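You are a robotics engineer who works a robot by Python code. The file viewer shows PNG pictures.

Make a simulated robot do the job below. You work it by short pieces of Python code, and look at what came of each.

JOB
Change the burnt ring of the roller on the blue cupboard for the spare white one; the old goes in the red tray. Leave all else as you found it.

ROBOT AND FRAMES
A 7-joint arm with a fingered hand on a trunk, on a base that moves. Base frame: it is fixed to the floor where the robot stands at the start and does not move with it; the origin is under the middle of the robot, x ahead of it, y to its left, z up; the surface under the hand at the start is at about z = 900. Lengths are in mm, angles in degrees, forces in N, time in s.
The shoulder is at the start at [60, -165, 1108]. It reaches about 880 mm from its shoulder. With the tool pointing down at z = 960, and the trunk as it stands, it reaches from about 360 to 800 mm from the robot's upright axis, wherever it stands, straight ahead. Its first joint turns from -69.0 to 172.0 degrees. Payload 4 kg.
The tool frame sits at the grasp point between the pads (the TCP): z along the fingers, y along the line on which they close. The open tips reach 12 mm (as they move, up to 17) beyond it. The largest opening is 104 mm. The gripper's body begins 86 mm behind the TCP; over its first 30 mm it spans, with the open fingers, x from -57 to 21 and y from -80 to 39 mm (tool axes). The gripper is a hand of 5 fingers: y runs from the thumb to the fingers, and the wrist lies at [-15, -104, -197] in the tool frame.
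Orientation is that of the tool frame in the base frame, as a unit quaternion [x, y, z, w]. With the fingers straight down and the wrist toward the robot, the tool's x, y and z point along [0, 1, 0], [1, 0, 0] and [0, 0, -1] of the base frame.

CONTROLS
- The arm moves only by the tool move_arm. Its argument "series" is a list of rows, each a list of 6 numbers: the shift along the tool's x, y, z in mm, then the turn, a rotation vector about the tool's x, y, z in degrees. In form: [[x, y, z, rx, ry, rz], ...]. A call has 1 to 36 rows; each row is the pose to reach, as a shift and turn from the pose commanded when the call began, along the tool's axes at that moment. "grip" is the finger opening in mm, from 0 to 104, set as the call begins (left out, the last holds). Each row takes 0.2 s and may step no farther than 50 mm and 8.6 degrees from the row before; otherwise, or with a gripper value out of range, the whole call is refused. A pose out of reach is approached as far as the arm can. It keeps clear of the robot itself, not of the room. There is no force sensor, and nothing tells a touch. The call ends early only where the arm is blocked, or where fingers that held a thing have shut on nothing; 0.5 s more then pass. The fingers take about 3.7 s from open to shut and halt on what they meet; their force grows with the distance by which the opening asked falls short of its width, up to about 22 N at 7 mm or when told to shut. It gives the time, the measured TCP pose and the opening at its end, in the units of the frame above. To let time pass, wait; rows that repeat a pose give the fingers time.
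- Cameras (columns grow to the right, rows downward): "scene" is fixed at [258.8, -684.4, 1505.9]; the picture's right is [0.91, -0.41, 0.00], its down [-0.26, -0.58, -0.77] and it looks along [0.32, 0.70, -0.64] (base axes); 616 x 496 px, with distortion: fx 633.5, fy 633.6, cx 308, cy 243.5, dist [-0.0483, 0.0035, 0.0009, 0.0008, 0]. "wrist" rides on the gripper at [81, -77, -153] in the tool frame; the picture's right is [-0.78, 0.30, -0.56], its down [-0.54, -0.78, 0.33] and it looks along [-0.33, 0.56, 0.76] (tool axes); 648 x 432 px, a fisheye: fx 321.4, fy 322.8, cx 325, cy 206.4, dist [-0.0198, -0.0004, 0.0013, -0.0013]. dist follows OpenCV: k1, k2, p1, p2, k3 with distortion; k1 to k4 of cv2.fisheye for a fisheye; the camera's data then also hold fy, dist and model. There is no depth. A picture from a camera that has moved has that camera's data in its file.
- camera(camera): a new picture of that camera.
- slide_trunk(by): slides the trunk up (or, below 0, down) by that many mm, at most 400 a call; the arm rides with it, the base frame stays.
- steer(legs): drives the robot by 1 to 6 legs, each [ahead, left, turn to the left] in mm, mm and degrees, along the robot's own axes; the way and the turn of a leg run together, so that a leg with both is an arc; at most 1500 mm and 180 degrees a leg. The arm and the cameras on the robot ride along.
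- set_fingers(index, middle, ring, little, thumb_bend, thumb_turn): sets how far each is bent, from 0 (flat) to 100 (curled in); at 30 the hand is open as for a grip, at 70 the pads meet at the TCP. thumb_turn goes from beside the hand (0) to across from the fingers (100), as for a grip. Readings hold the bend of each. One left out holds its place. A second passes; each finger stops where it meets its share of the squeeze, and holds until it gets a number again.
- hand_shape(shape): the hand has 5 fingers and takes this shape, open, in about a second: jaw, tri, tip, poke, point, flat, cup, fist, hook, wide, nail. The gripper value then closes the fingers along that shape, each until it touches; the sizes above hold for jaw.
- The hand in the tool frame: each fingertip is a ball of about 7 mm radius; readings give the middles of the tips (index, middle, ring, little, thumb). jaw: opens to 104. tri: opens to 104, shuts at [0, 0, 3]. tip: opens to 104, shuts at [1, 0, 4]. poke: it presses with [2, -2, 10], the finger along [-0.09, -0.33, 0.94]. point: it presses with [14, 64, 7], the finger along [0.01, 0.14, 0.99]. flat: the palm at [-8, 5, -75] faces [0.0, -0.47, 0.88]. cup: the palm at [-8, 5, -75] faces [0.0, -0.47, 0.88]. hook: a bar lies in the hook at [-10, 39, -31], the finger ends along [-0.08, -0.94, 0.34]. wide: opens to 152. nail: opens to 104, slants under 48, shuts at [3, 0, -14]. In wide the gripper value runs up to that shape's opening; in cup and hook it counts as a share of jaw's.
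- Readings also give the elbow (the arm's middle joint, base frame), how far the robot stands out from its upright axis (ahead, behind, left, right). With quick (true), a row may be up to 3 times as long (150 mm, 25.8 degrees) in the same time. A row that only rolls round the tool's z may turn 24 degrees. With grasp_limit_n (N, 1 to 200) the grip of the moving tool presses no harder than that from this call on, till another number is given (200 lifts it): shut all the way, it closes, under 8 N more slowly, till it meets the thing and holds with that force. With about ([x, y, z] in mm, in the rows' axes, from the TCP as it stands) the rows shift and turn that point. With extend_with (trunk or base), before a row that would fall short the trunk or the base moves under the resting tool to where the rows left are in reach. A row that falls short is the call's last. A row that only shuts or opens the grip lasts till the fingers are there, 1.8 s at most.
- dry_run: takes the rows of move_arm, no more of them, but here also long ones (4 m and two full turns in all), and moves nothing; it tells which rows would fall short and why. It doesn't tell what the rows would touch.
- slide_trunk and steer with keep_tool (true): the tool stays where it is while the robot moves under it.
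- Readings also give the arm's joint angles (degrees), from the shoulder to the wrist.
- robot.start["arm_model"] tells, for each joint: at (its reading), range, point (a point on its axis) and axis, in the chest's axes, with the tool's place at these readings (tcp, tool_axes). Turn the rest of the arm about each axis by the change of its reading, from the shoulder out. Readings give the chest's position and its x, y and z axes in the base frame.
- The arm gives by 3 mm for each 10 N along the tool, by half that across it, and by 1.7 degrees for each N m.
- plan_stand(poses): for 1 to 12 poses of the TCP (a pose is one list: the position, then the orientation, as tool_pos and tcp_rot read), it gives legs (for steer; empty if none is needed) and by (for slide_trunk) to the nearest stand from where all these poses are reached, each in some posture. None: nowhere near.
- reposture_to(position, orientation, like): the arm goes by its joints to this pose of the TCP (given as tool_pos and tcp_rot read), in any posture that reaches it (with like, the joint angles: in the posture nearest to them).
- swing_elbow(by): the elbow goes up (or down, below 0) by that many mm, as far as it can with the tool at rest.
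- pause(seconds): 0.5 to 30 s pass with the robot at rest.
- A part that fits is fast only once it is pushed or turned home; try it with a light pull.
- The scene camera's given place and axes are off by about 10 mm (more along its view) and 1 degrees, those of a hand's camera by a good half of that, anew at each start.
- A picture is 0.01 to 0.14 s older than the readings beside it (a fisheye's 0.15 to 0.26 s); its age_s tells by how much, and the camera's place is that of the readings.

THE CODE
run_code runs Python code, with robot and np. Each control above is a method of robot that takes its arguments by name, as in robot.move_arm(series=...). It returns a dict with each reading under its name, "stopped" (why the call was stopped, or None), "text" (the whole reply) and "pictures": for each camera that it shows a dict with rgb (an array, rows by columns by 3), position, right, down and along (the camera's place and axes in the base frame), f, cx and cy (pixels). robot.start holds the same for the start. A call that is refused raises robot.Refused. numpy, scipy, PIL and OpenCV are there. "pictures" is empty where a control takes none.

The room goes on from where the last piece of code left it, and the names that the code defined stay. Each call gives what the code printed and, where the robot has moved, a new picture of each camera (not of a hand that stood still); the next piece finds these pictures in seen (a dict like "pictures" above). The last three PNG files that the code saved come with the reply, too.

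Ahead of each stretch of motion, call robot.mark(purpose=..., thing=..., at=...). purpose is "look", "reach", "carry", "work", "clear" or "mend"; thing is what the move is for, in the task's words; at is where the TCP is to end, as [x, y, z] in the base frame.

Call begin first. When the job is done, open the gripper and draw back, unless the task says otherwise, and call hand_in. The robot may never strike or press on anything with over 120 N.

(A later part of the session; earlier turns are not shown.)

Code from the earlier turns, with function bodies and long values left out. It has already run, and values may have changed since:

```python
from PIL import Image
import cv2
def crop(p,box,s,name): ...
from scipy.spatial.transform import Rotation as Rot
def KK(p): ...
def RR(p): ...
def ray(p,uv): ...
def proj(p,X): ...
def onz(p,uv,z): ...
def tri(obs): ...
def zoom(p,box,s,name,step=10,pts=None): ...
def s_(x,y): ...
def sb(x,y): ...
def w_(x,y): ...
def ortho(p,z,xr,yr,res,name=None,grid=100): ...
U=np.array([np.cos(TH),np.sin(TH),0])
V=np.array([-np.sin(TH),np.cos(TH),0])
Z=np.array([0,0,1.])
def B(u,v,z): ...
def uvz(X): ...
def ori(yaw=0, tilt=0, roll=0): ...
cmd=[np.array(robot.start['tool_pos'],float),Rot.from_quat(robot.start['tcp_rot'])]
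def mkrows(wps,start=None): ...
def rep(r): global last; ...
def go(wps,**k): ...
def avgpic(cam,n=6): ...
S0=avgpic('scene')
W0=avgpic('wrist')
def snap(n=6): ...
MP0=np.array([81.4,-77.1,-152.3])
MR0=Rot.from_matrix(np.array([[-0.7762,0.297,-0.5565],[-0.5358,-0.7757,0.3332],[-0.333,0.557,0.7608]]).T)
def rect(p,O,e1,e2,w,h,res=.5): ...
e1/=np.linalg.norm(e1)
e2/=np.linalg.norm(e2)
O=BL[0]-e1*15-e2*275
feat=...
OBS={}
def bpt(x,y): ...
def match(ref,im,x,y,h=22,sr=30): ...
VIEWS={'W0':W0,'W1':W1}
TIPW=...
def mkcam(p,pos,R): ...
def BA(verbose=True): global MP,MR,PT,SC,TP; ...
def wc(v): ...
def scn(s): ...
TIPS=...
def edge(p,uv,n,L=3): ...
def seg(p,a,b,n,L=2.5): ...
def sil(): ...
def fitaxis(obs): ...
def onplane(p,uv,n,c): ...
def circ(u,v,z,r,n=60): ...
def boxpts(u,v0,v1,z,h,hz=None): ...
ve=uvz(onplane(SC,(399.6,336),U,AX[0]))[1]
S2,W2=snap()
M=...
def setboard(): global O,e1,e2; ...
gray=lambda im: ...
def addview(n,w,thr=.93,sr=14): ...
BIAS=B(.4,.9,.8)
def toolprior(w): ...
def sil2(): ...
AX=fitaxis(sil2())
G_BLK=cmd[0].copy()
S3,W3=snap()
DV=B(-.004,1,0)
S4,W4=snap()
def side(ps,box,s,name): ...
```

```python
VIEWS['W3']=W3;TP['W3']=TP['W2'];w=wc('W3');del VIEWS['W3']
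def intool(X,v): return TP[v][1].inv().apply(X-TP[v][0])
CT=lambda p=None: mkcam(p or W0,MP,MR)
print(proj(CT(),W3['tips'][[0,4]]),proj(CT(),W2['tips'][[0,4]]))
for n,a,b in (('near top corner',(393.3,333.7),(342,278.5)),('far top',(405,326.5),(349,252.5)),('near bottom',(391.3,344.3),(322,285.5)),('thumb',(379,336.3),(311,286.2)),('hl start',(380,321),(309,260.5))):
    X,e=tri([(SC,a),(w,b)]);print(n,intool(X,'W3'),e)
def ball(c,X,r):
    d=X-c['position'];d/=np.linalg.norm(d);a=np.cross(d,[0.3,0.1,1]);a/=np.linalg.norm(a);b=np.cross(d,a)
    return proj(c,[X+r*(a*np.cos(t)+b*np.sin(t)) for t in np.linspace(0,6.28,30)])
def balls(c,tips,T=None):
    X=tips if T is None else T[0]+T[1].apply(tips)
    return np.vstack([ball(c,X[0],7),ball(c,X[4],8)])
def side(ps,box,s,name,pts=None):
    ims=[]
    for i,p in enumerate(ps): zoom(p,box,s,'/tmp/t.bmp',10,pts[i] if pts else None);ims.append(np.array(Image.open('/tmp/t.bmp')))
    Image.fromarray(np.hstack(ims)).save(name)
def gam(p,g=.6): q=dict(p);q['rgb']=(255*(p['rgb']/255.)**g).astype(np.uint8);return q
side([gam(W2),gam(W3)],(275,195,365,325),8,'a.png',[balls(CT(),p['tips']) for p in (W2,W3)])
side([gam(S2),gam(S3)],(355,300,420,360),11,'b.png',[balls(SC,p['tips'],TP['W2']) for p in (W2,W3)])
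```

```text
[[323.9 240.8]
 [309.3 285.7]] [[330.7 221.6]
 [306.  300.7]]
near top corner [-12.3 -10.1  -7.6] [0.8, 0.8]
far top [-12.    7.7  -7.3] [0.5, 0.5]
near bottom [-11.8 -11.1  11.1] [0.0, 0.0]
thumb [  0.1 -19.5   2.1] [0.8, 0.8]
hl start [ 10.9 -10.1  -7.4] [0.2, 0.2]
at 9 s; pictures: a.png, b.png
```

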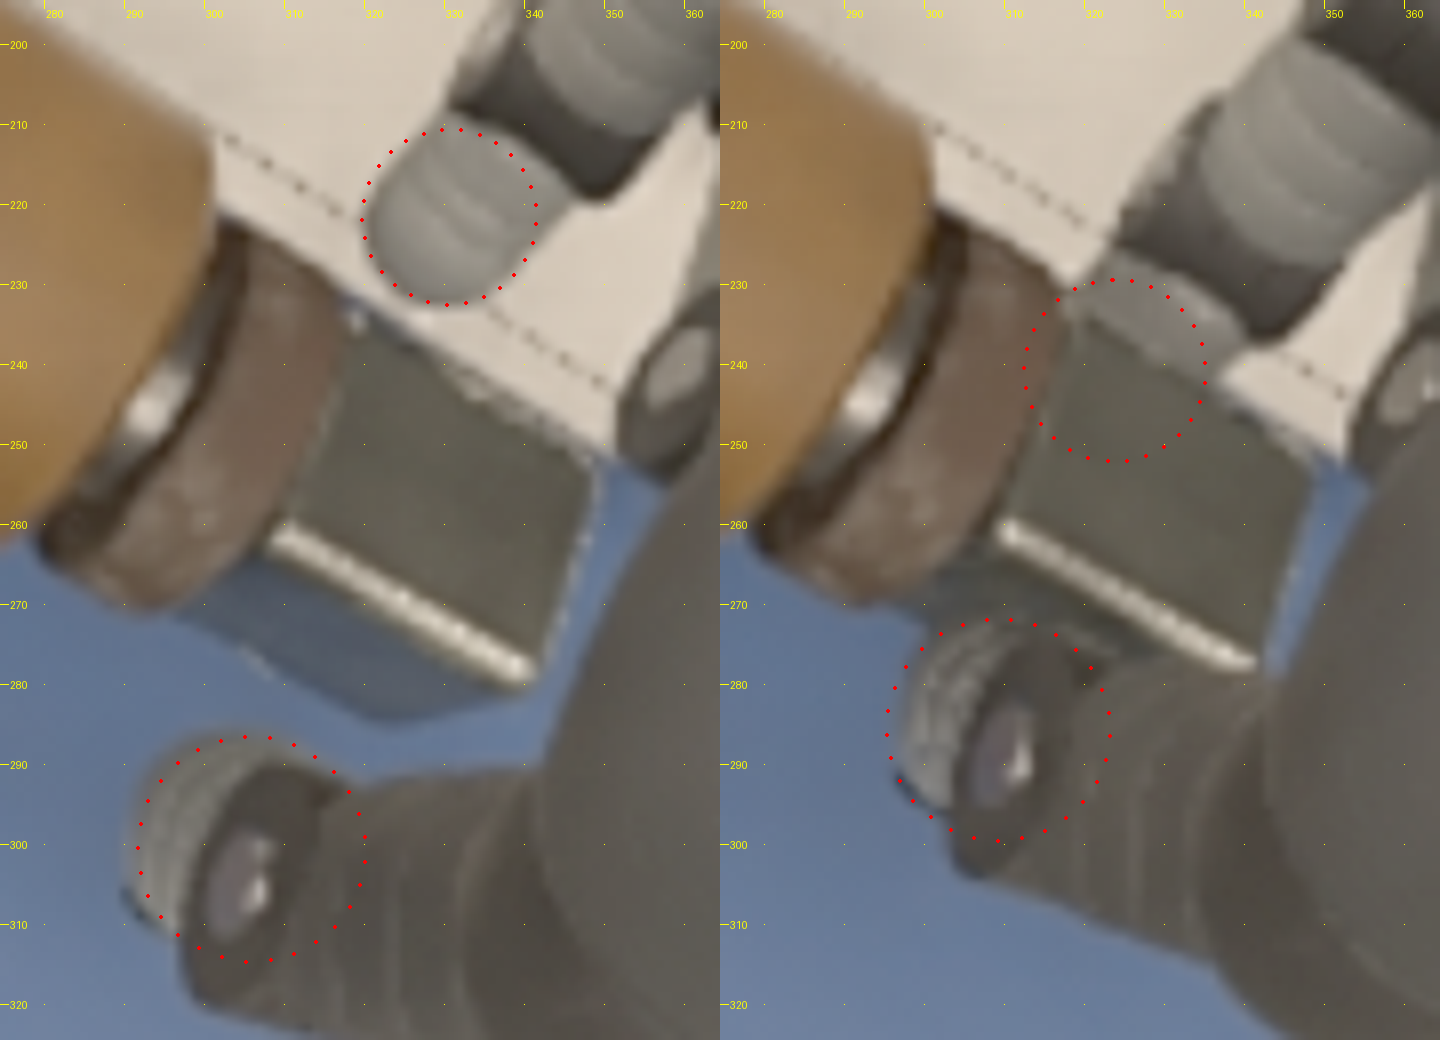

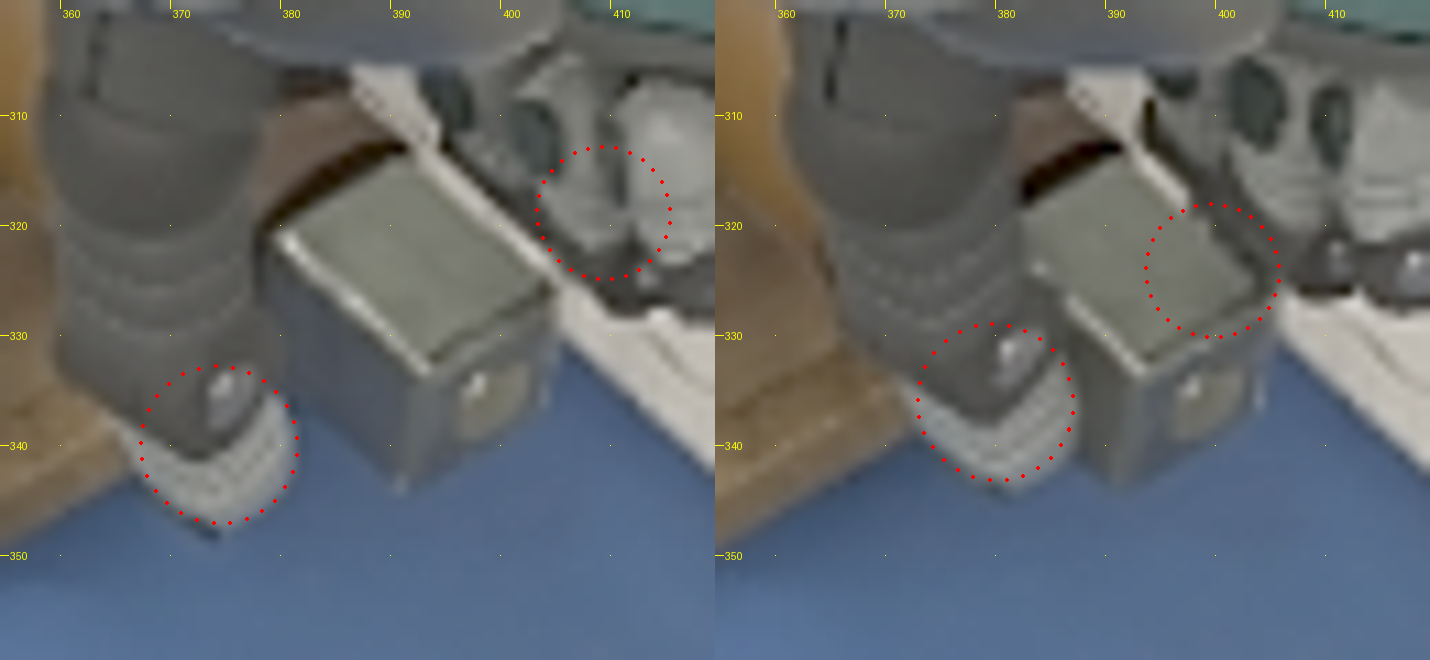

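```python
go([(G_BLK-32*DV,ori(),6)])
S5,W5=snap()
REST=B(452,-452,912.5)
robot.mark(purpose='carry',thing='end block of the roller',at=REST.tolist())
go([(B(468,-446,952),ori(),10),(B(454,-452,932),ori(),12),(REST+6*Z,ori(),7)])
S6,W6=snap()
side([gam(W5),gam(W6)],(230,190,370,330),5.5,'a.png');side([S5,S6],(345,285,465,425),6,'b.png')
```

```text
t 10.5 stopped None uvz [ 473.9 -428.9  959.4] err [-0.8  2.6  0.9] rot err [0.25, 0.05, -0.1] gap 14.5
 q [60.9, 70.0, -45.7, 103.8, 73.9, -72.7, 16.5] elbow [  73.3 -508.  1058.4] chest z 1110.3
 tips [[0.8, 12.4, 3.8], [-8.9, -2.6, -59.1], [-26.0, -3.7, -66.1], [-36.9, -6.2, -69.9], [0.3, -18.5, 3.2]] [66.0, 100.0, 100.0, 100.0, 62.0, 100.0]
t 12.5 stopped None uvz [ 452.6 -451.1  919.6] err [0.6 0.9 1.1] rot err [0.25, 0.05, -0.1] gap 14.5
 q [53.6, 76.1, -46.3, 105.1, 75.5, -63.9, 14.0] elbow [  31.  -510.6 1066.3] chest z 1110.4
 tips [[0.8, 12.4, 3.8], [-8.9, -2.6, -59.1], [-26.0, -3.7, -66.1], [-36.9, -6.2, -69.9], [0.3, -18.5, 3.2]] [66.0, 100.0, 100.0, 100.0, 62.0, 100.0]
at 13 s; pictures: scene, wrist, a.png, b.png
```

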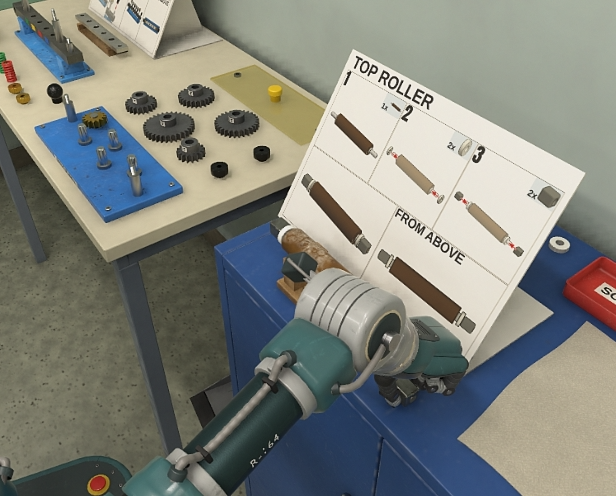

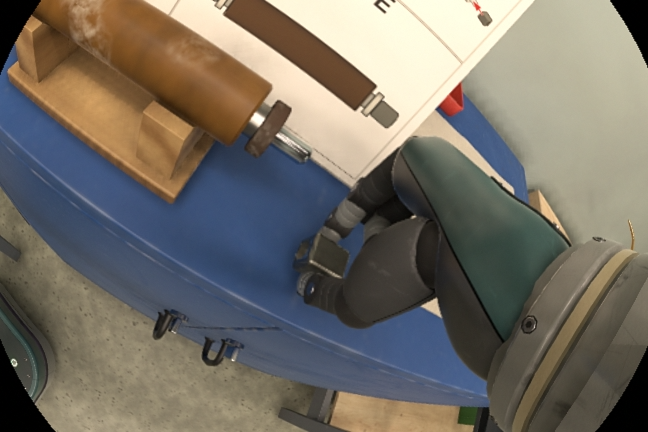

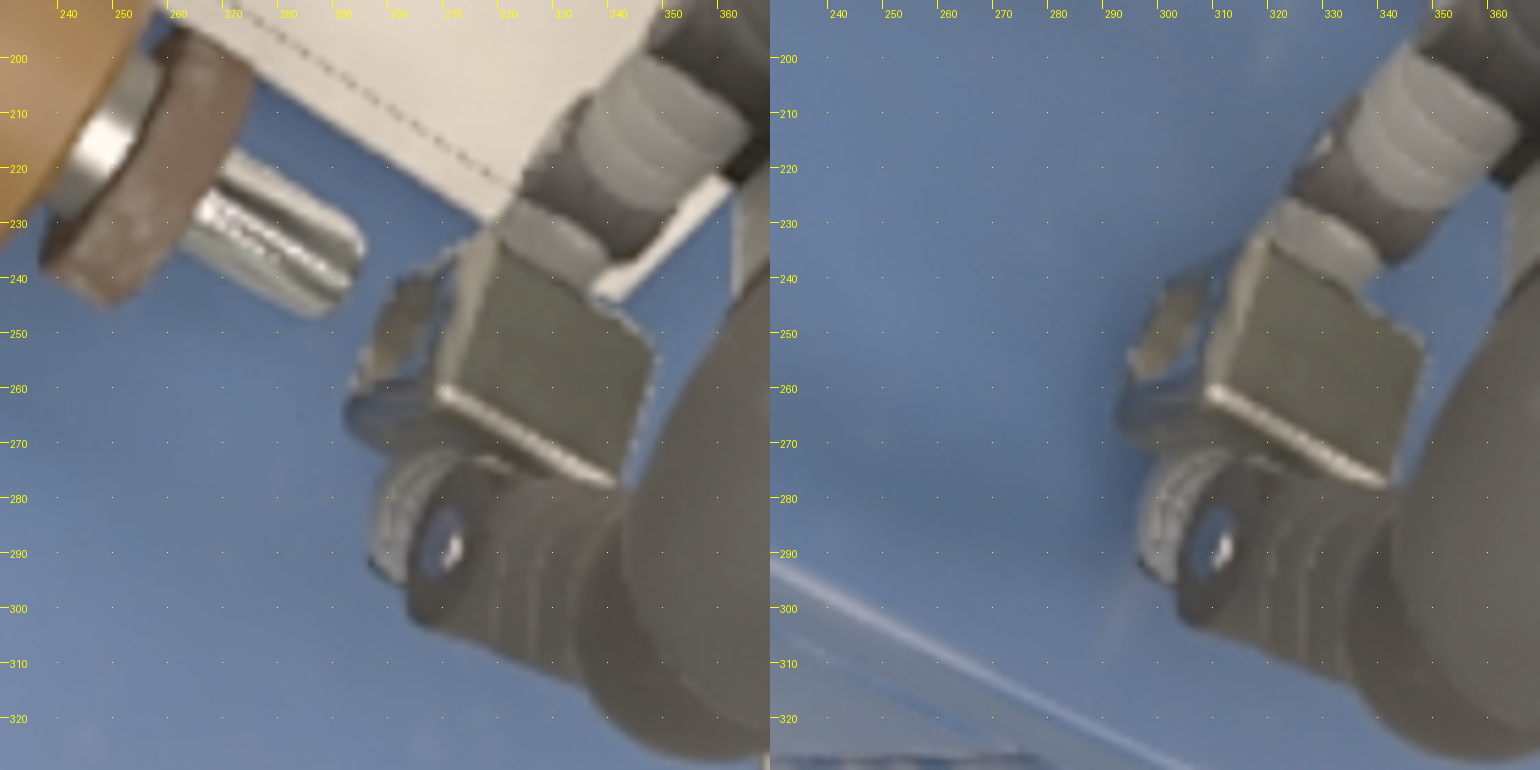

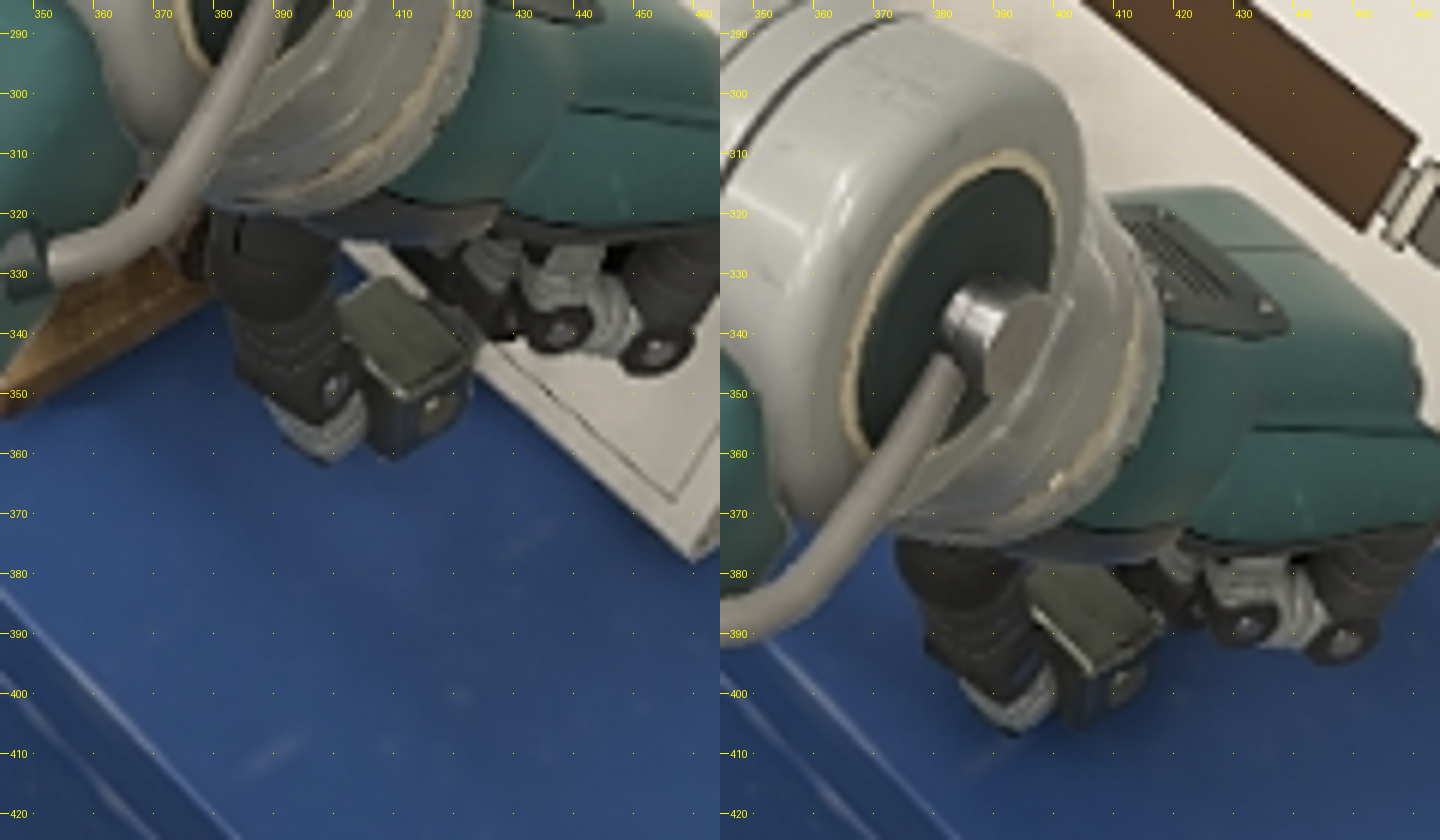

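```python
addview('W5',W5);addview('W6',W6)
def hmatch(key,refv,n,h=12,sr=10,res=.35,thr=.8):
    X=PT[key];cr=scn(S0) if refv=='S' else wc(refv);X=onz(cr,OBS[key][refv],X[2]);o=X-U*20-V*20
    a=gray(rect(cr,o,U,V,40,40,res));b=gray(rect(wc(n),o,U,V,40,40,res));c=int(20/res);f=20/res-c
    s,x,y=match(a,b,c,c,h,sr)
    if s>thr: OBS[key][n]=proj(wc(n),o+U*(x+f)*res+V*(y+f)*res)[0]
    print(key,n,round(float(s),2),round((x-c)*res,1),round((y-c)*res,1))
for k in ('standR','standL','postR','cloth'): hmatch(k,'W1','W5')
for k in ('standR','standL'): hmatch(k,'W1','W6')
hmatch('standL','W1','W2')
TIPW+= [(W2['tips'][4],(304.9,300.2)),(W3['tips'][4],(310.3,285.7))]
BA()
print([ (v,uvz(TP[v][0]-VIEWS[v]['cmd'][0])) for v in TP])
zoom(gam(W6),(120,70,370,215),5,'a.png',10,proj(wc('W6'),[PT[k] for k in ('standR','postR','BRc')]))
zoom(gam(W5),(150,170,370,290),6,'b.png',10,proj(wc('W5'),[PT[k] for k in ('standR','postR','BRc')]))
```

```text
W5 matches 6
W6 matches 1
standR W5 0.99 -0.1 -2.3
standL W5 0.99 0.4 -1.0
postR W5 0.91 -1.5 -2.6
cloth W5 0.99 0.3 -2.6
standR W6 0.96 -0.1 0.1
standL W6 0.92 1.1 1.2
standL W2 1.0 0.3 0.3
rms 0.4464254913196515 max 3.22581758255362
[[3.58, -6.66, 0.69, -1.02, 0.13, 0.52], [-2.7, -4.19, -1.13, -0.17, -0.33, 0.23], [0.45, -0.27, 0.07, 0.07, 0.02, 0.04], [-0.12, -0.01, 0.1, -0.04, -0.0, -0.02], [-0.14, -0.22, 0.02, 0.04, -0.11, 0.02], [-0.23, 1.94, -0.23, -0.07, 0.04, -0.03], [0.04, -0.56, 0.03, -0.02, -0.02, 0.01]]
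sd [3.3 2.7 3.1 0.2 0.3 0.2 0.8 0.8 1.  0.3 0.2 0.2]
standR [ 438.3 -361.   909.5] [0.8 0.6 1.3]
standL [ 438.9 -211.6  907.6] [1.  1.  1.3]
postR [ 444.6 -353.4  952.3] [0.7 0.6 1.4]
postL [ 444.6 -244.6  954.2] [1.  1.2 2.1]
postLb [ 444.9 -243.9  911.9] [1.1 1.2 2.2]
cloth [ 464.3 -523.4  900.5] [0.9 0.9 1.2]
BRc [ 524.4 -470.2  902. ] [1.1 0.9 1.5]
[('W0', array([0.8, 0.2, 0.1])), ('W1', array([-0.3,  1.5,  0.4])), ('W2', array([0.4, 1.3, 1.2])), ('W5', array([0.1, 4.3, 0.7])), ('W6', array([0. , 0.9, 0.1]))]
at 13 s; pictures: a.png, b.png
```

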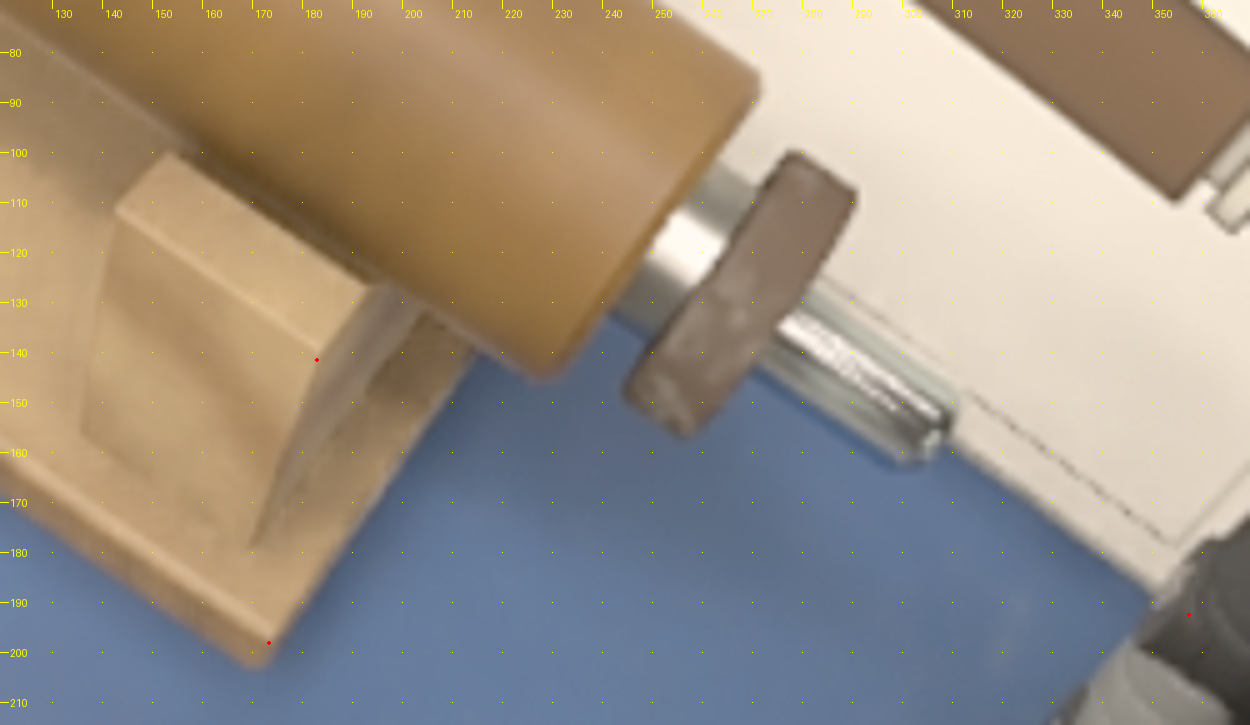

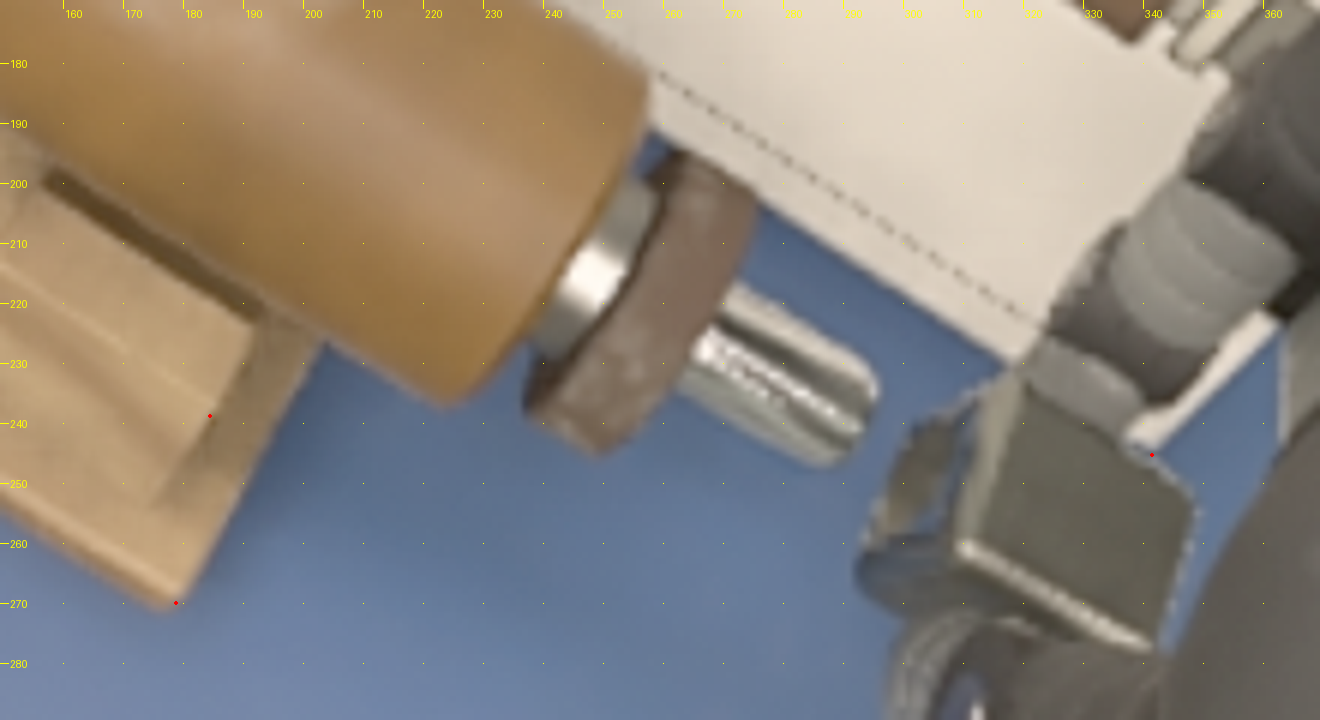

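```python
import time
_snap=snap
def snap(n=6):
    time.sleep(.8); return _snap(n)
S6,W6=snap()
del VIEWS['W5']
for k in OBS: OBS[k].pop('W5',None);OBS[k].pop('W6',None)
addview('W6',W6,.88)
for k in ('standR','standL'): hmatch(k,'W1','W6')
OBS['postR']['W6']=(183,140.5)
# extra board features matched between wrist views
def extra(n,refs=('W2','W1'),pts=[(735,430),(690,430),(655,420),(745,530),(600,314),(725,222),(460,430),(560,314)]):
    c=wc(n);im=gray(rect(c,O,e1,e2,400,290));ref=gray(rect(scn(S0),O,e1,e2,400,290))
    for (x,y) in pts:
        k='bx%d_%d'%(x,y);s,a,b=match(ref,im,x,y,h=20,sr=10)
        OBS.setdefault(k,{'S':proj(SC,bpt(x,y))[0]})
        X=onplane(SC,OBS[k]['S'],np.cross(e1,e2),np.cross(e1,e2)@O);fx,fy=(X-O)@e1*2,(X-O)@e2*2
        if s>.94 and x!=655: OBS[k][n]=proj(c,bpt(a+fx-x,b+fy-y))[0];print(k,end=' ')
    print()
for n in ('W0','W1','W2','W6'): extra(n)
BA()
print([ (v,uvz(TP[v][0]-VIEWS[v]['cmd'][0])) for v in TP])
w=wc('W6')
AX=fitaxis(sil2()+[(w,u) for u in seg(w,(252,70),(268,82),5)+seg(w,(215,139.5),(225,145),3)])
def axv(p,uv):
    o,d=ray(p,uv);a=B(AX[0],-380,AX[1]);t=np.linalg.lstsq(np.c_[V,-d],o-a,rcond=None)[0];return round(-380+t[0],1),round(float(np.linalg.norm(a+V*t[0]-o-d*t[1])),2)
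for n,uv in dict(body=(272,85),body2=(229,147),ringin=(277.5,99),ringin2=(243.7,149),ringout=(291.5,108),ringout2=(257.5,158),j1=(285,125.5),j2=(272,145),j3=(299,162.5),j4=(311,144.5),tip=(308.5,156)).items(): print(n,axv(w,uv))
zoom(gam(W6),(200,70,330,180),9,'a.png',10,proj(w,np.vstack([circ(AX[0],-410,AX[1],5,20),circ(AX[0],-386,AX[1],15),circ(AX[0],-378,AX[1],15)])))
```

```text
W6 matches 1
standR W6 0.96 -0.1 0.6
standL W6 0.91 1.0 1.0
bx460_430 
bx460_430 bx560_314 
bx600_314 bx725_222 bx460_430 bx560_314 
bx735_430 bx690_430 
rms 0.32439895011866515 max 2.169065924633969
[[4.13, -6.56, -0.55, -0.93, 0.14, 0.54], [-3.07, -4.2, -1.09, -0.19, -0.24, 0.21], [0.42, -0.28, 0.06, 0.05, 0.04, 0.04], [-0.17, 0.29, -0.02, -0.05, 0.01, -0.02], [-0.2, 0.21, -0.04, 0.02, -0.1, 0.01], [-0.05, -0.2, 0.01, -0.03, -0.02, -0.0]]
sd [3.3 2.7 3.  0.2 0.3 0.2 0.8 0.8 1.  0.3 0.2 0.2]
standR [ 438.3 -360.6  909.5] [0.8 0.6 1.3]
standL [ 439.  -211.4  907.8] [1.1 1.  1.3]
postR [ 444.9 -352.9  952.5] [0.7 0.6 1.1]
postL [ 444.6 -244.4  954.4] [1.  1.1 2.1]
postLb [ 444.9 -243.6  912.2] [1.1 1.2 2.2]
cloth [ 464.1 -522.8  900.5] [1.  0.9 1.2]
BRc [ 524.4 -469.6  902. ] [1.1 0.9 1.5]
[('W0', array([0.7, 0.2, 0.1])), ('W1', array([-0.2,  1.8,  0.3])), ('W2', array([0.4, 1.7, 1.2])), ('W6', array([0. , 1.3, 0.1]))]
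[474.2352, 956.7621, -0.0046, -0.0017, 18.0226] [ 0.   0.1  0.1  0.1  0.1 -0.1  0.   0.1  0.1  0.1  0.2  0.3  0.1  0.2  0.2  0.1  0.   0.1  0.2 -0.   0.   0.1  0.  -0.1 -0.8 -0.5 -0.5 -0.5 -0.1
 -0.4 -0.6 -0.4 -0.5  0.2  0.3 -0.1  0.3 -0.4 -0.3 -0.2 -0.2  0.6  0.4  0.2  0.4  0.3 -0.7 -0.8 -0.8 -0.7  0.2  0.3  0.2  0.2  0.2  0.2  0.1 -0.4
 -0.2]
body (np.float64(-370.9), 17.97)
body2 (np.float64(-371.5), 17.57)
ringin (np.float64(-377.0), 14.14)
ringin2 (np.float64(-377.9), 14.43)
ringout (np.float64(-385.0), 14.61)
ringout2 (np.float64(-385.9), 14.23)
j1 (np.float64(-387.6), 6.03)
j2 (np.float64(-388.1), 5.18)
j3 (np.float64(-403.9), 4.53)
j4 (np.float64(-403.5), 6.04)
tip (np.float64(-405.9), 0.78)
at 13 s; pictures: a.png
```

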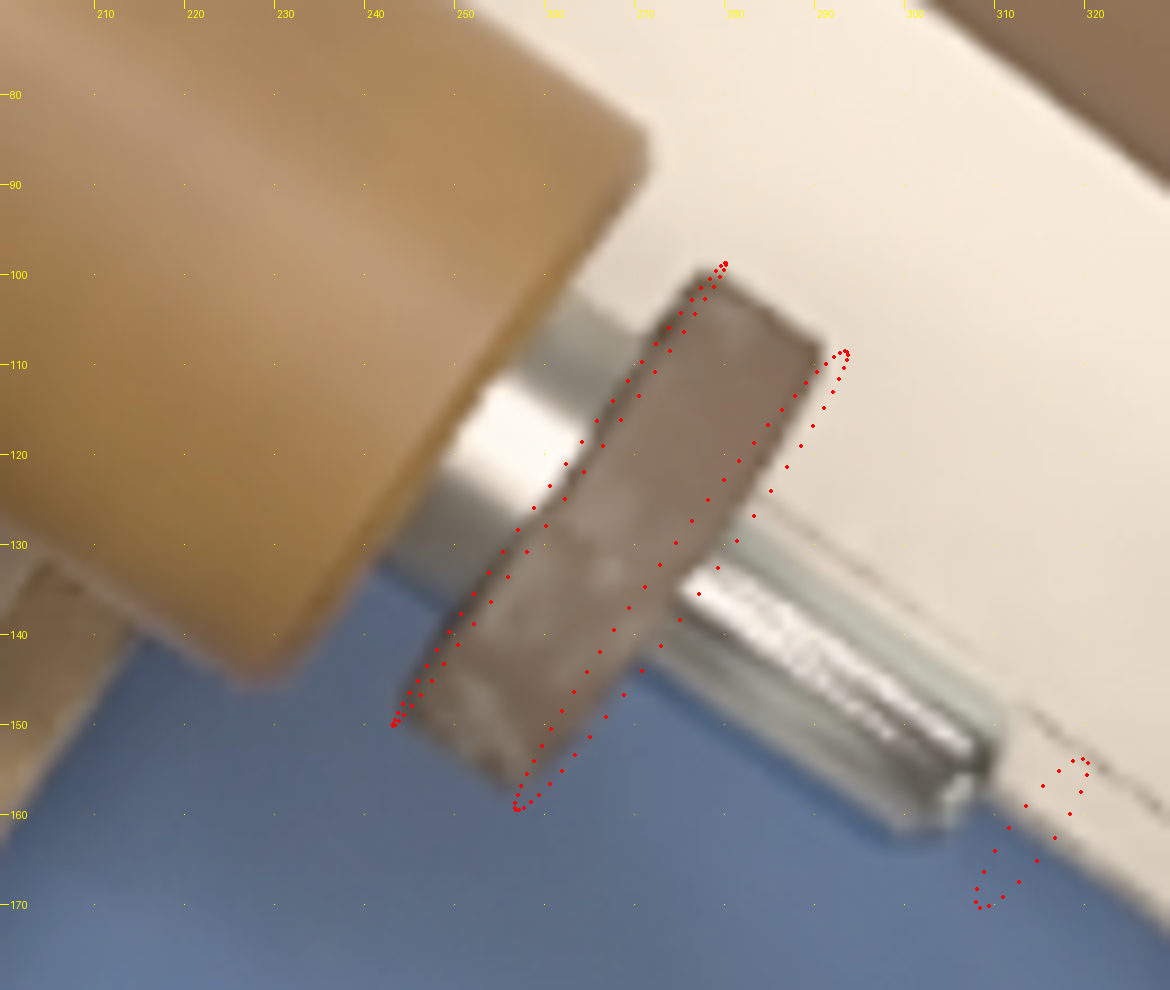

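```python
BIAS=B(.1,1.4,.5)
PC=np.array([.3,-.3,3.7])
RI=ori(0.25,65)
def tcp_for(X,R,c=PC): return np.array(X)-R.apply(c)-BIAS
G_RING=tcp_for(B(474.0,-382.5,956.8),RI)
path=[(B(453,-452,936),ori(0,8),8),(B(466,-443,957),ori(0,40),10),(G_RING-36*DV,RI,8)]
print(robot.dry_run(series=mkrows(path+[(G_RING,RI)])[0])['text'])
REST=B(452,-452,912.3)
go([(REST,ori(),3)])
S7,W7=snap()
robot.mark(purpose='clear',thing='end block of the roller',at=REST.tolist())
go([(REST,ori())],grip=44)
S8,W8=snap()
robot.mark(purpose='reach',thing='burnt ring',at=G_RING.tolist())
go(path)
S9,W9=snap()
side([gam(W6),gam(W7),gam(W8)],(280,210,360,320),6,'a.png')
VIEWS['W9']=W9;TP['W9']=toolprior(W9)
def jm(vr=-377.3): return np.vstack([circ(AX[0],-405.5,AX[1],4,16),circ(AX[0],-404,AX[1],5.2,20),circ(AX[0],vr-7.8,AX[1],14.35),circ(AX[0],vr,AX[1],14.35)])
zoom(gam(W9),(220,160,380,320),6,'b.png',10,proj(wc('W9'),jm()))
```

```text
every row is in reach
fingertips at the last pose, as now bent (base frame): [[558.0, -266.0, 957.0], [558.0, -329.0, 975.0], [559.0, -343.0, 963.0], [559.0, -352.0, 954.0], [529.0, -275.0, 957.0]]
t 13.5 stopped None uvz [ 452.9 -450.2  912.5] err [0.9 1.8 0.2] rot err [0.25, 0.05, -0.1] gap 14.5
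 q [52.9, 76.1, -46.5, 105.1, 75.1, -62.9, 14.1] elbow [  35.1 -509.7 1063.2] chest z 1110.3
 tips [[0.8, 12.4, 3.8], [-8.9, -2.6, -59.1], [-26.0, -3.7, -66.1], [-36.9, -6.2, -69.9], [0.3, -18.5, 3.2]] [66.0, 100.0, 100.0, 100.0, 62.0, 100.0]
t 15.2 stopped None uvz [ 452.9 -450.   912.7] err [0.9 2.  0.4] rot err [0.25, 0.05, -0.1] gap 43.9
 q [53.0, 76.1, -46.5, 105.1, 75.1, -63.0, 14.1] elbow [  35.1 -509.7 1063.2] chest z 1110.4
 tips [[-0.3, 28.5, 3.6], [-9.1, -3.3, -47.0], [-25.1, -6.6, -57.3], [-36.0, -7.6, -62.1], [0.2, -31.0, 2.7]] [52.0, 93.0, 96.0, 96.0, 53.0, 100.0]
t 18.1 stopped None uvz [ 476.3 -422.5  956.7] err [ 2.   0.9 -0.9] rot err [0.13, 0.08, 0.31] gap 43.9
 q [44.0, 65.6, -35.4, 71.5, 137.0, -70.2, -3.0] elbow [  70.5 -500.5 1010.9] chest z 1107.5
 tips [[-0.3, 28.5, 3.6], [-9.1, -3.3, -47.0], [-25.7, -7.4, -55.3], [-36.0, -7.6, -62.1], [0.2, -31.0, 2.7]] [52.0, 93.0, 95.0, 96.0, 53.0, 100.0]
at 18 s; pictures: scene, wrist, a.png, b.png
```

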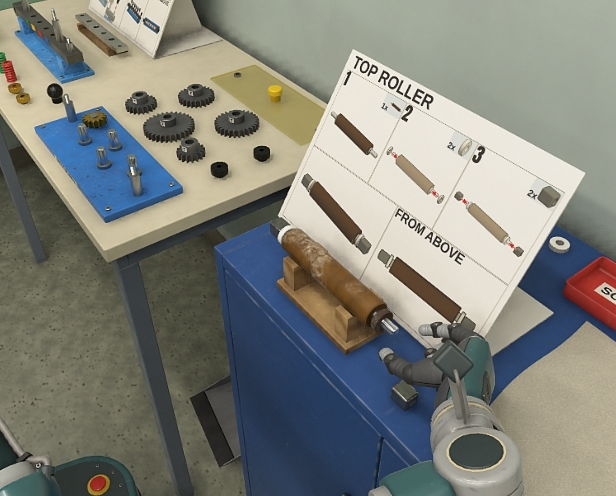

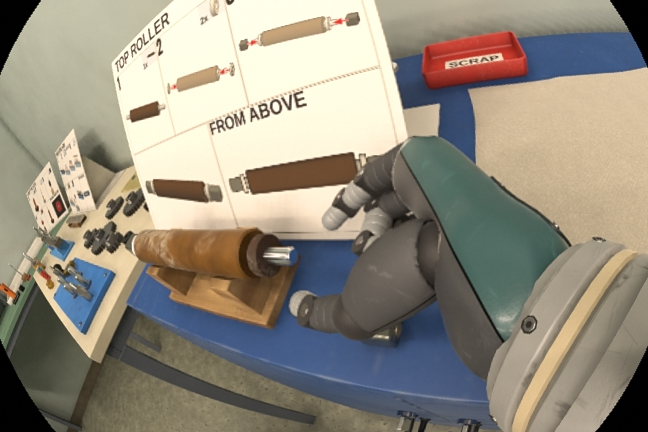

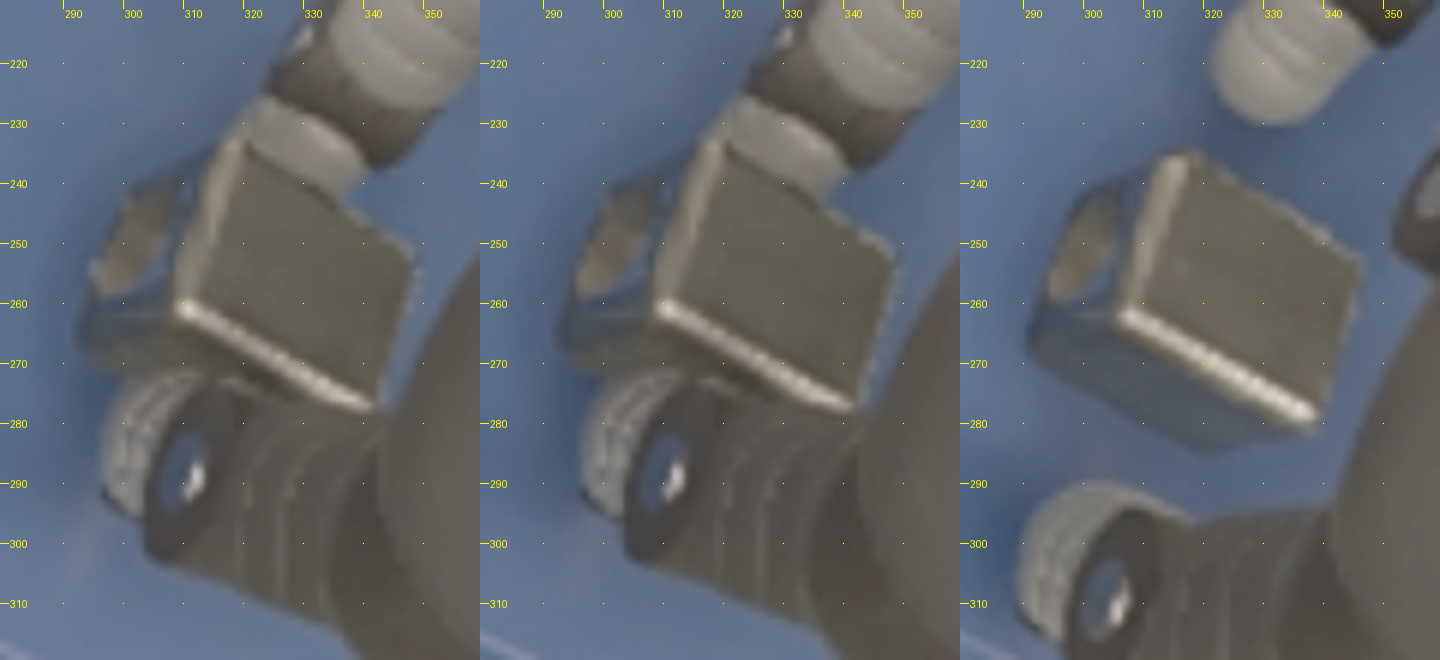

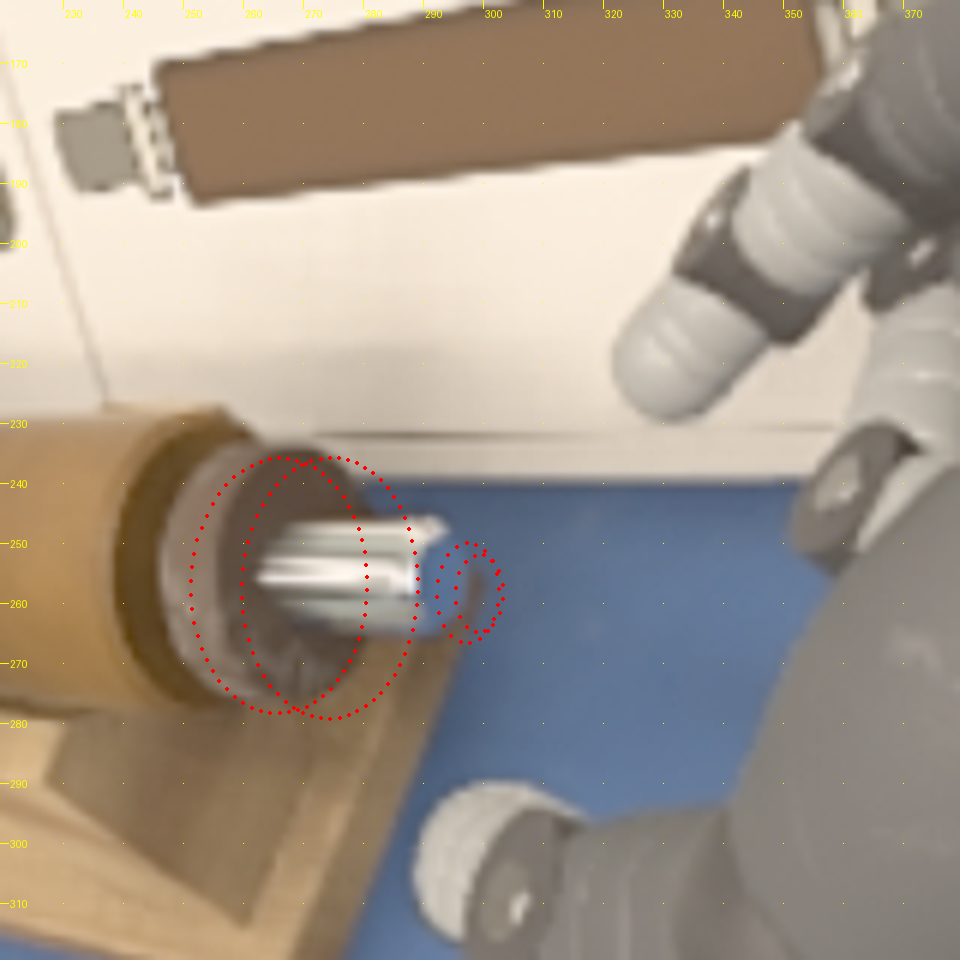

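```python
addview('W9',W9,.9,sr=24);extra('W9')
for k in ('standR','standL'): hmatch(k,'W1','W9',sr=18)
zoom(gam(S9),(365,300,450,415),9,'a.png',10,balls(SC,W9['tips'],TP['W9']))
zoom(gam(W9),(120,210,320,340),6,'b.png',10,proj(wc('W9'),[PT[k] for k in ('standR','standL','postR','postL','postLb')]))
zoom(W9,(370,10,560,150),6,'c.png',10)
```

```text
W9 matches 17
bx600_314 bx725_222 bx460_430 bx560_314 
standR W9 0.0 0.0 0.0
standL W9 0.0 0.0 0.0
at 18 s; pictures: a.png, b.png, c.png
```

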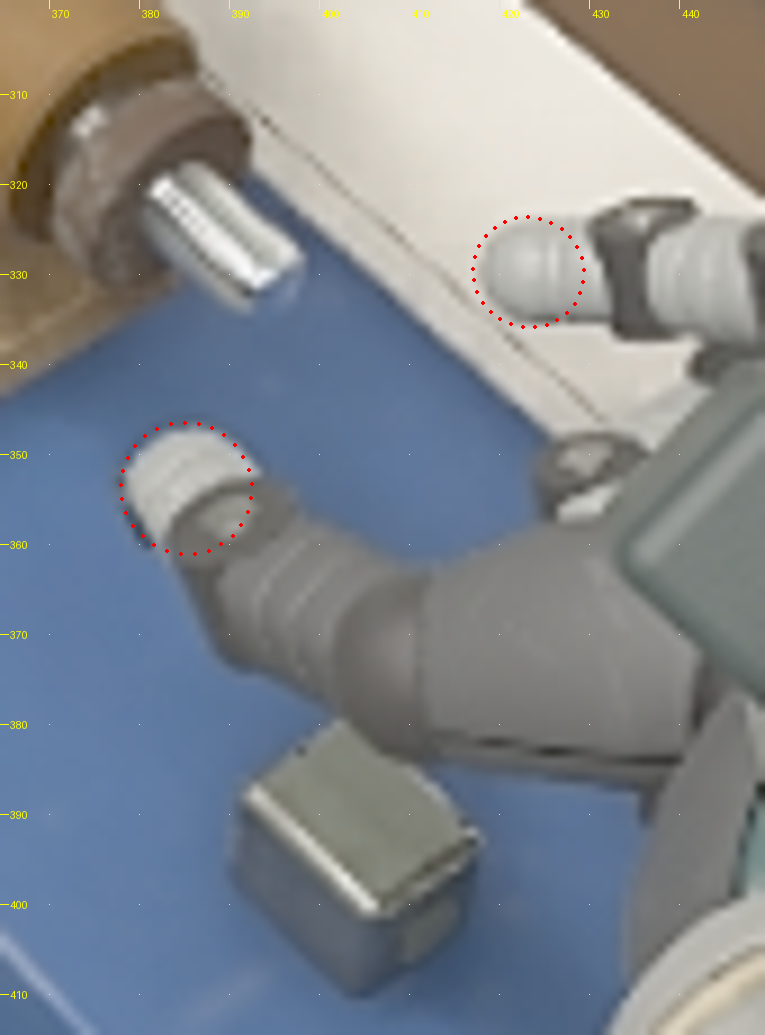

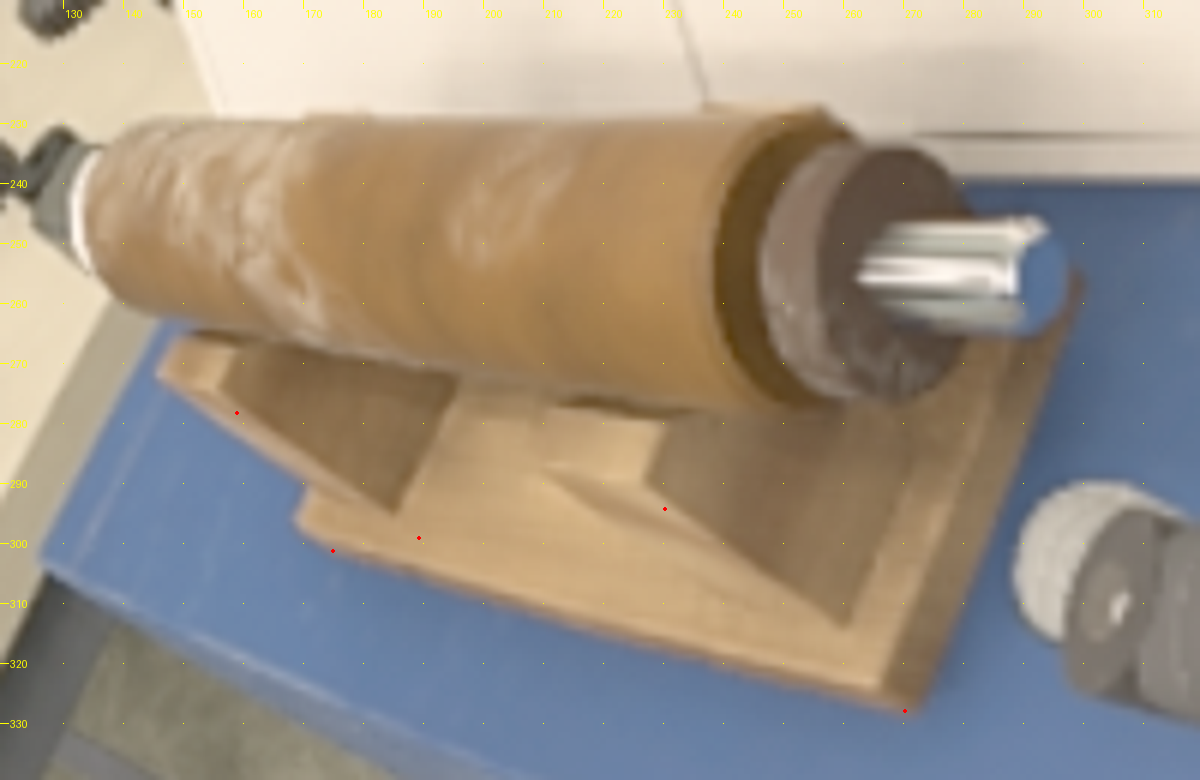

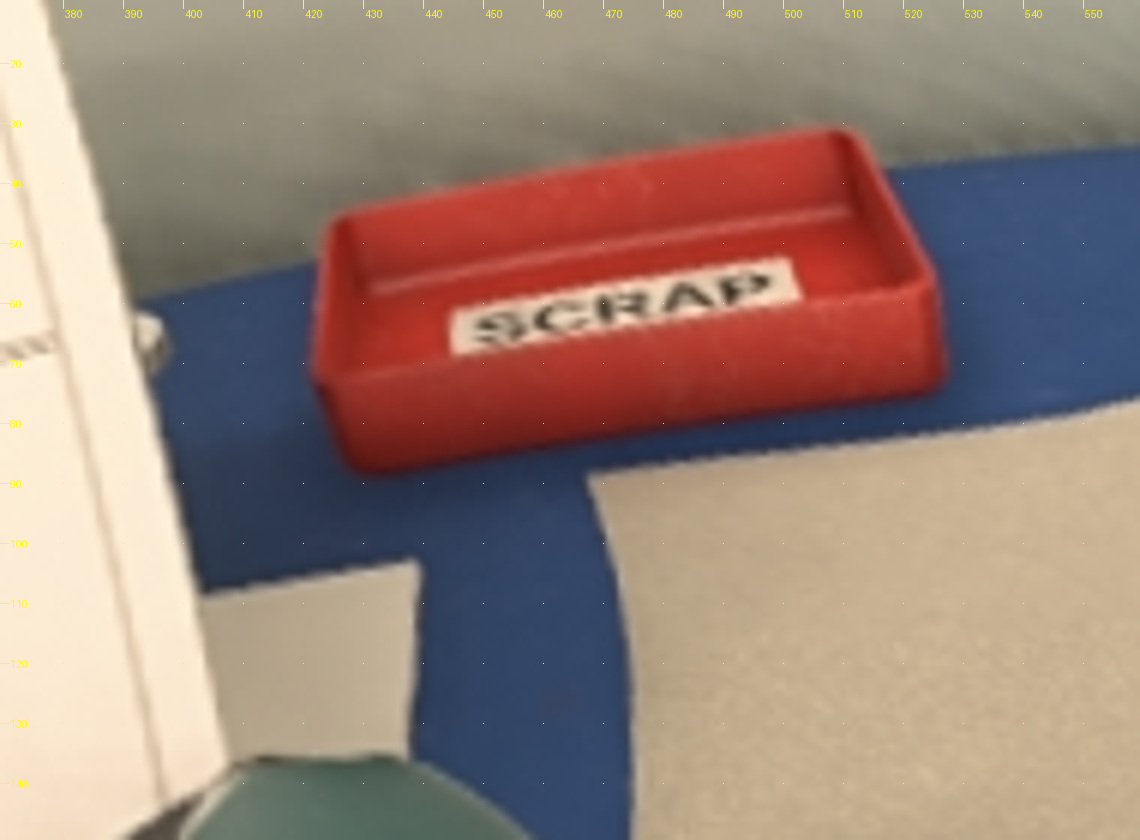

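```python
OBS['standR']['W9']=(266.3,324);OBS['standL']['W9']=(168.5,296);OBS['postR']['W9']=(227,289.7);OBS['postL']['W9']=(155.3,275);OBS['postLb']['W9']=(185.5,295.3)
OBS['postRb']={'S':(346.2,342.7),'W9':(261,314),'W6':(170.3,179)}
OBS['cloth2']={'S':(586.3,320.2),'W9':(467.3,88.2)}
OBS['foot']={'S':(553.7,312.3),'W9':(439.5,102.6)}
OBS['label']={'S':(604,281.6),'W9':(444,61.2)}
OBS['jtip']={'S':(395.3,331.6),'W9':(293.3,255.7),'W6':(307.5,156.3)}
TIPS+=[('W9',W9['tips'][0],np.array((423.5,329.6))),('W9',W9['tips'][4],np.array((385.5,354.2)))]
TIPW+=[(W9['tips'][0],(332,219.2)),(W9['tips'][4],(302.7,304))]
BA()
print([ (v,uvz(TP[v][0]-VIEWS[v]['cmd'][0])) for v in TP])
def sil3():
    w=wc('W6');w9=wc('W9')
    return sil2()+[(w,u) for u in seg(w,(252,70),(268,82),5)+seg(w,(215,139.5),(225,145),3)]+[(w9,u) for u in seg(w9,(185,229),(232,228.5),8)+seg(w9,(148,229),(165,229),4)]
AX=fitaxis(sil3())
w=wc('W6')
for n,uv in dict(body=(272,85),ringin=(277.5,99),ringin2=(243.7,149),ringout=(291.5,108),ringout2=(257.5,158),tip=(308.5,156)).items(): print(n,axv(w,uv))
side([gam(W9)],(220,210,320,300),8,'b.png',[proj(wc('W9'),jm())]);side([gam(S9)],(355,295,410,345),12,'a.png',[proj(SC,jm())])
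```

```text
rms 0.6248633221655925 max 8.32896558963823
[[8.84, -10.74, -1.68, -0.67, 0.25, 1.09], [-2.94, -4.68, -3.14, 0.15, -0.28, -0.1], [0.42, -0.47, 0.02, 0.05, 0.06, 0.05], [0.19, 0.75, -0.18, 0.06, 0.03, -0.02], [-0.03, 0.73, -0.22, 0.15, -0.03, -0.01], [0.08, 0.08, 0.22, 0.05, 0.02, -0.01], [-0.79, -1.22, 0.17, -1.25, -0.22, 0.0]]
sd [2.6 2.4 2.6 0.2 0.2 0.2 0.7 0.6 0.8 0.2 0.2 0.2]
standR [ 437.4 -359.8  910.3] [0.6 0.6 0.9]
standL [ 436.7 -210.9  910.6] [0.8 0.9 1.1]
postR [ 444.2 -352.1  953.7] [0.6 0.5 0.8]
postL [ 442.9 -243.3  955.1] [0.8 0.9 1.1]
postLb [ 443.3 -242.4  912.7] [0.8 1.  1.3]
cloth [ 463.8 -522.   901.7] [0.8 0.9 1.1]
BRc [ 523.7 -468.3  903.1] [1.1 0.8 1.4]
postRb [ 444.5 -352.7  912.6] [0.7 0.7 1.2]
cloth2 [ 725.9 -498.4  901.3] [3.3 1.9 2.8]
foot [ 700.8 -465.4  903.1] [3.5 2.2 3. ]
label [ 806.5 -469.1  902.5] [4.  2.4 3. ]
jtip [ 472.4 -404.3  960.1] [0.6 0.5 0.8]
[('W0', array([ 0.6,  0.1, -0.1])), ('W1', array([0.1, 2.3, 0.1])), ('W2', array([0.6, 2.3, 0.9])), ('W6', array([0.1, 1.6, 0.2])), ('W9', array([-0.1,  0. , -0.4]))]
[473.1065, 958.4571, -0.0098, -0.0006, 17.9666] [ 0.1  0.1  0.1  0.1  0.1 -0.1  0.1  0.1  0.1  0.1  0.3  0.3  0.1  0.2  0.2  0.2  0.   0.2  0.2  0.   0.1  0.2  0.1 -0.  -0.9 -0.6 -0.6 -0.6 -0.2
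 -0.5 -0.7 -0.5 -0.6 -0.   0.1 -0.3  0.2 -0.5 -0.3 -0.3 -0.3  0.7  0.5  0.3  0.5  0.4 -0.6 -0.7 -0.6 -0.6  0.3  0.4  0.3  0.3  0.3  0.2  0.1 -0.5
  0.3  0.2 -0.  -0.2 -0.5 -0.6 -0.5 -0.3  0.8  0.5  0.1 -0.  -0.1]
body (np.float64(-369.9), 18.0)
ringin (np.float64(-376.1), 14.19)
ringin2 (np.float64(-377.0), 14.36)
ringout (np.float64(-384.1), 14.68)
ringout2 (np.float64(-385.0), 14.13)
tip (np.float64(-404.9), 0.93)
at 18 s; pictures: b.png, a.png
```

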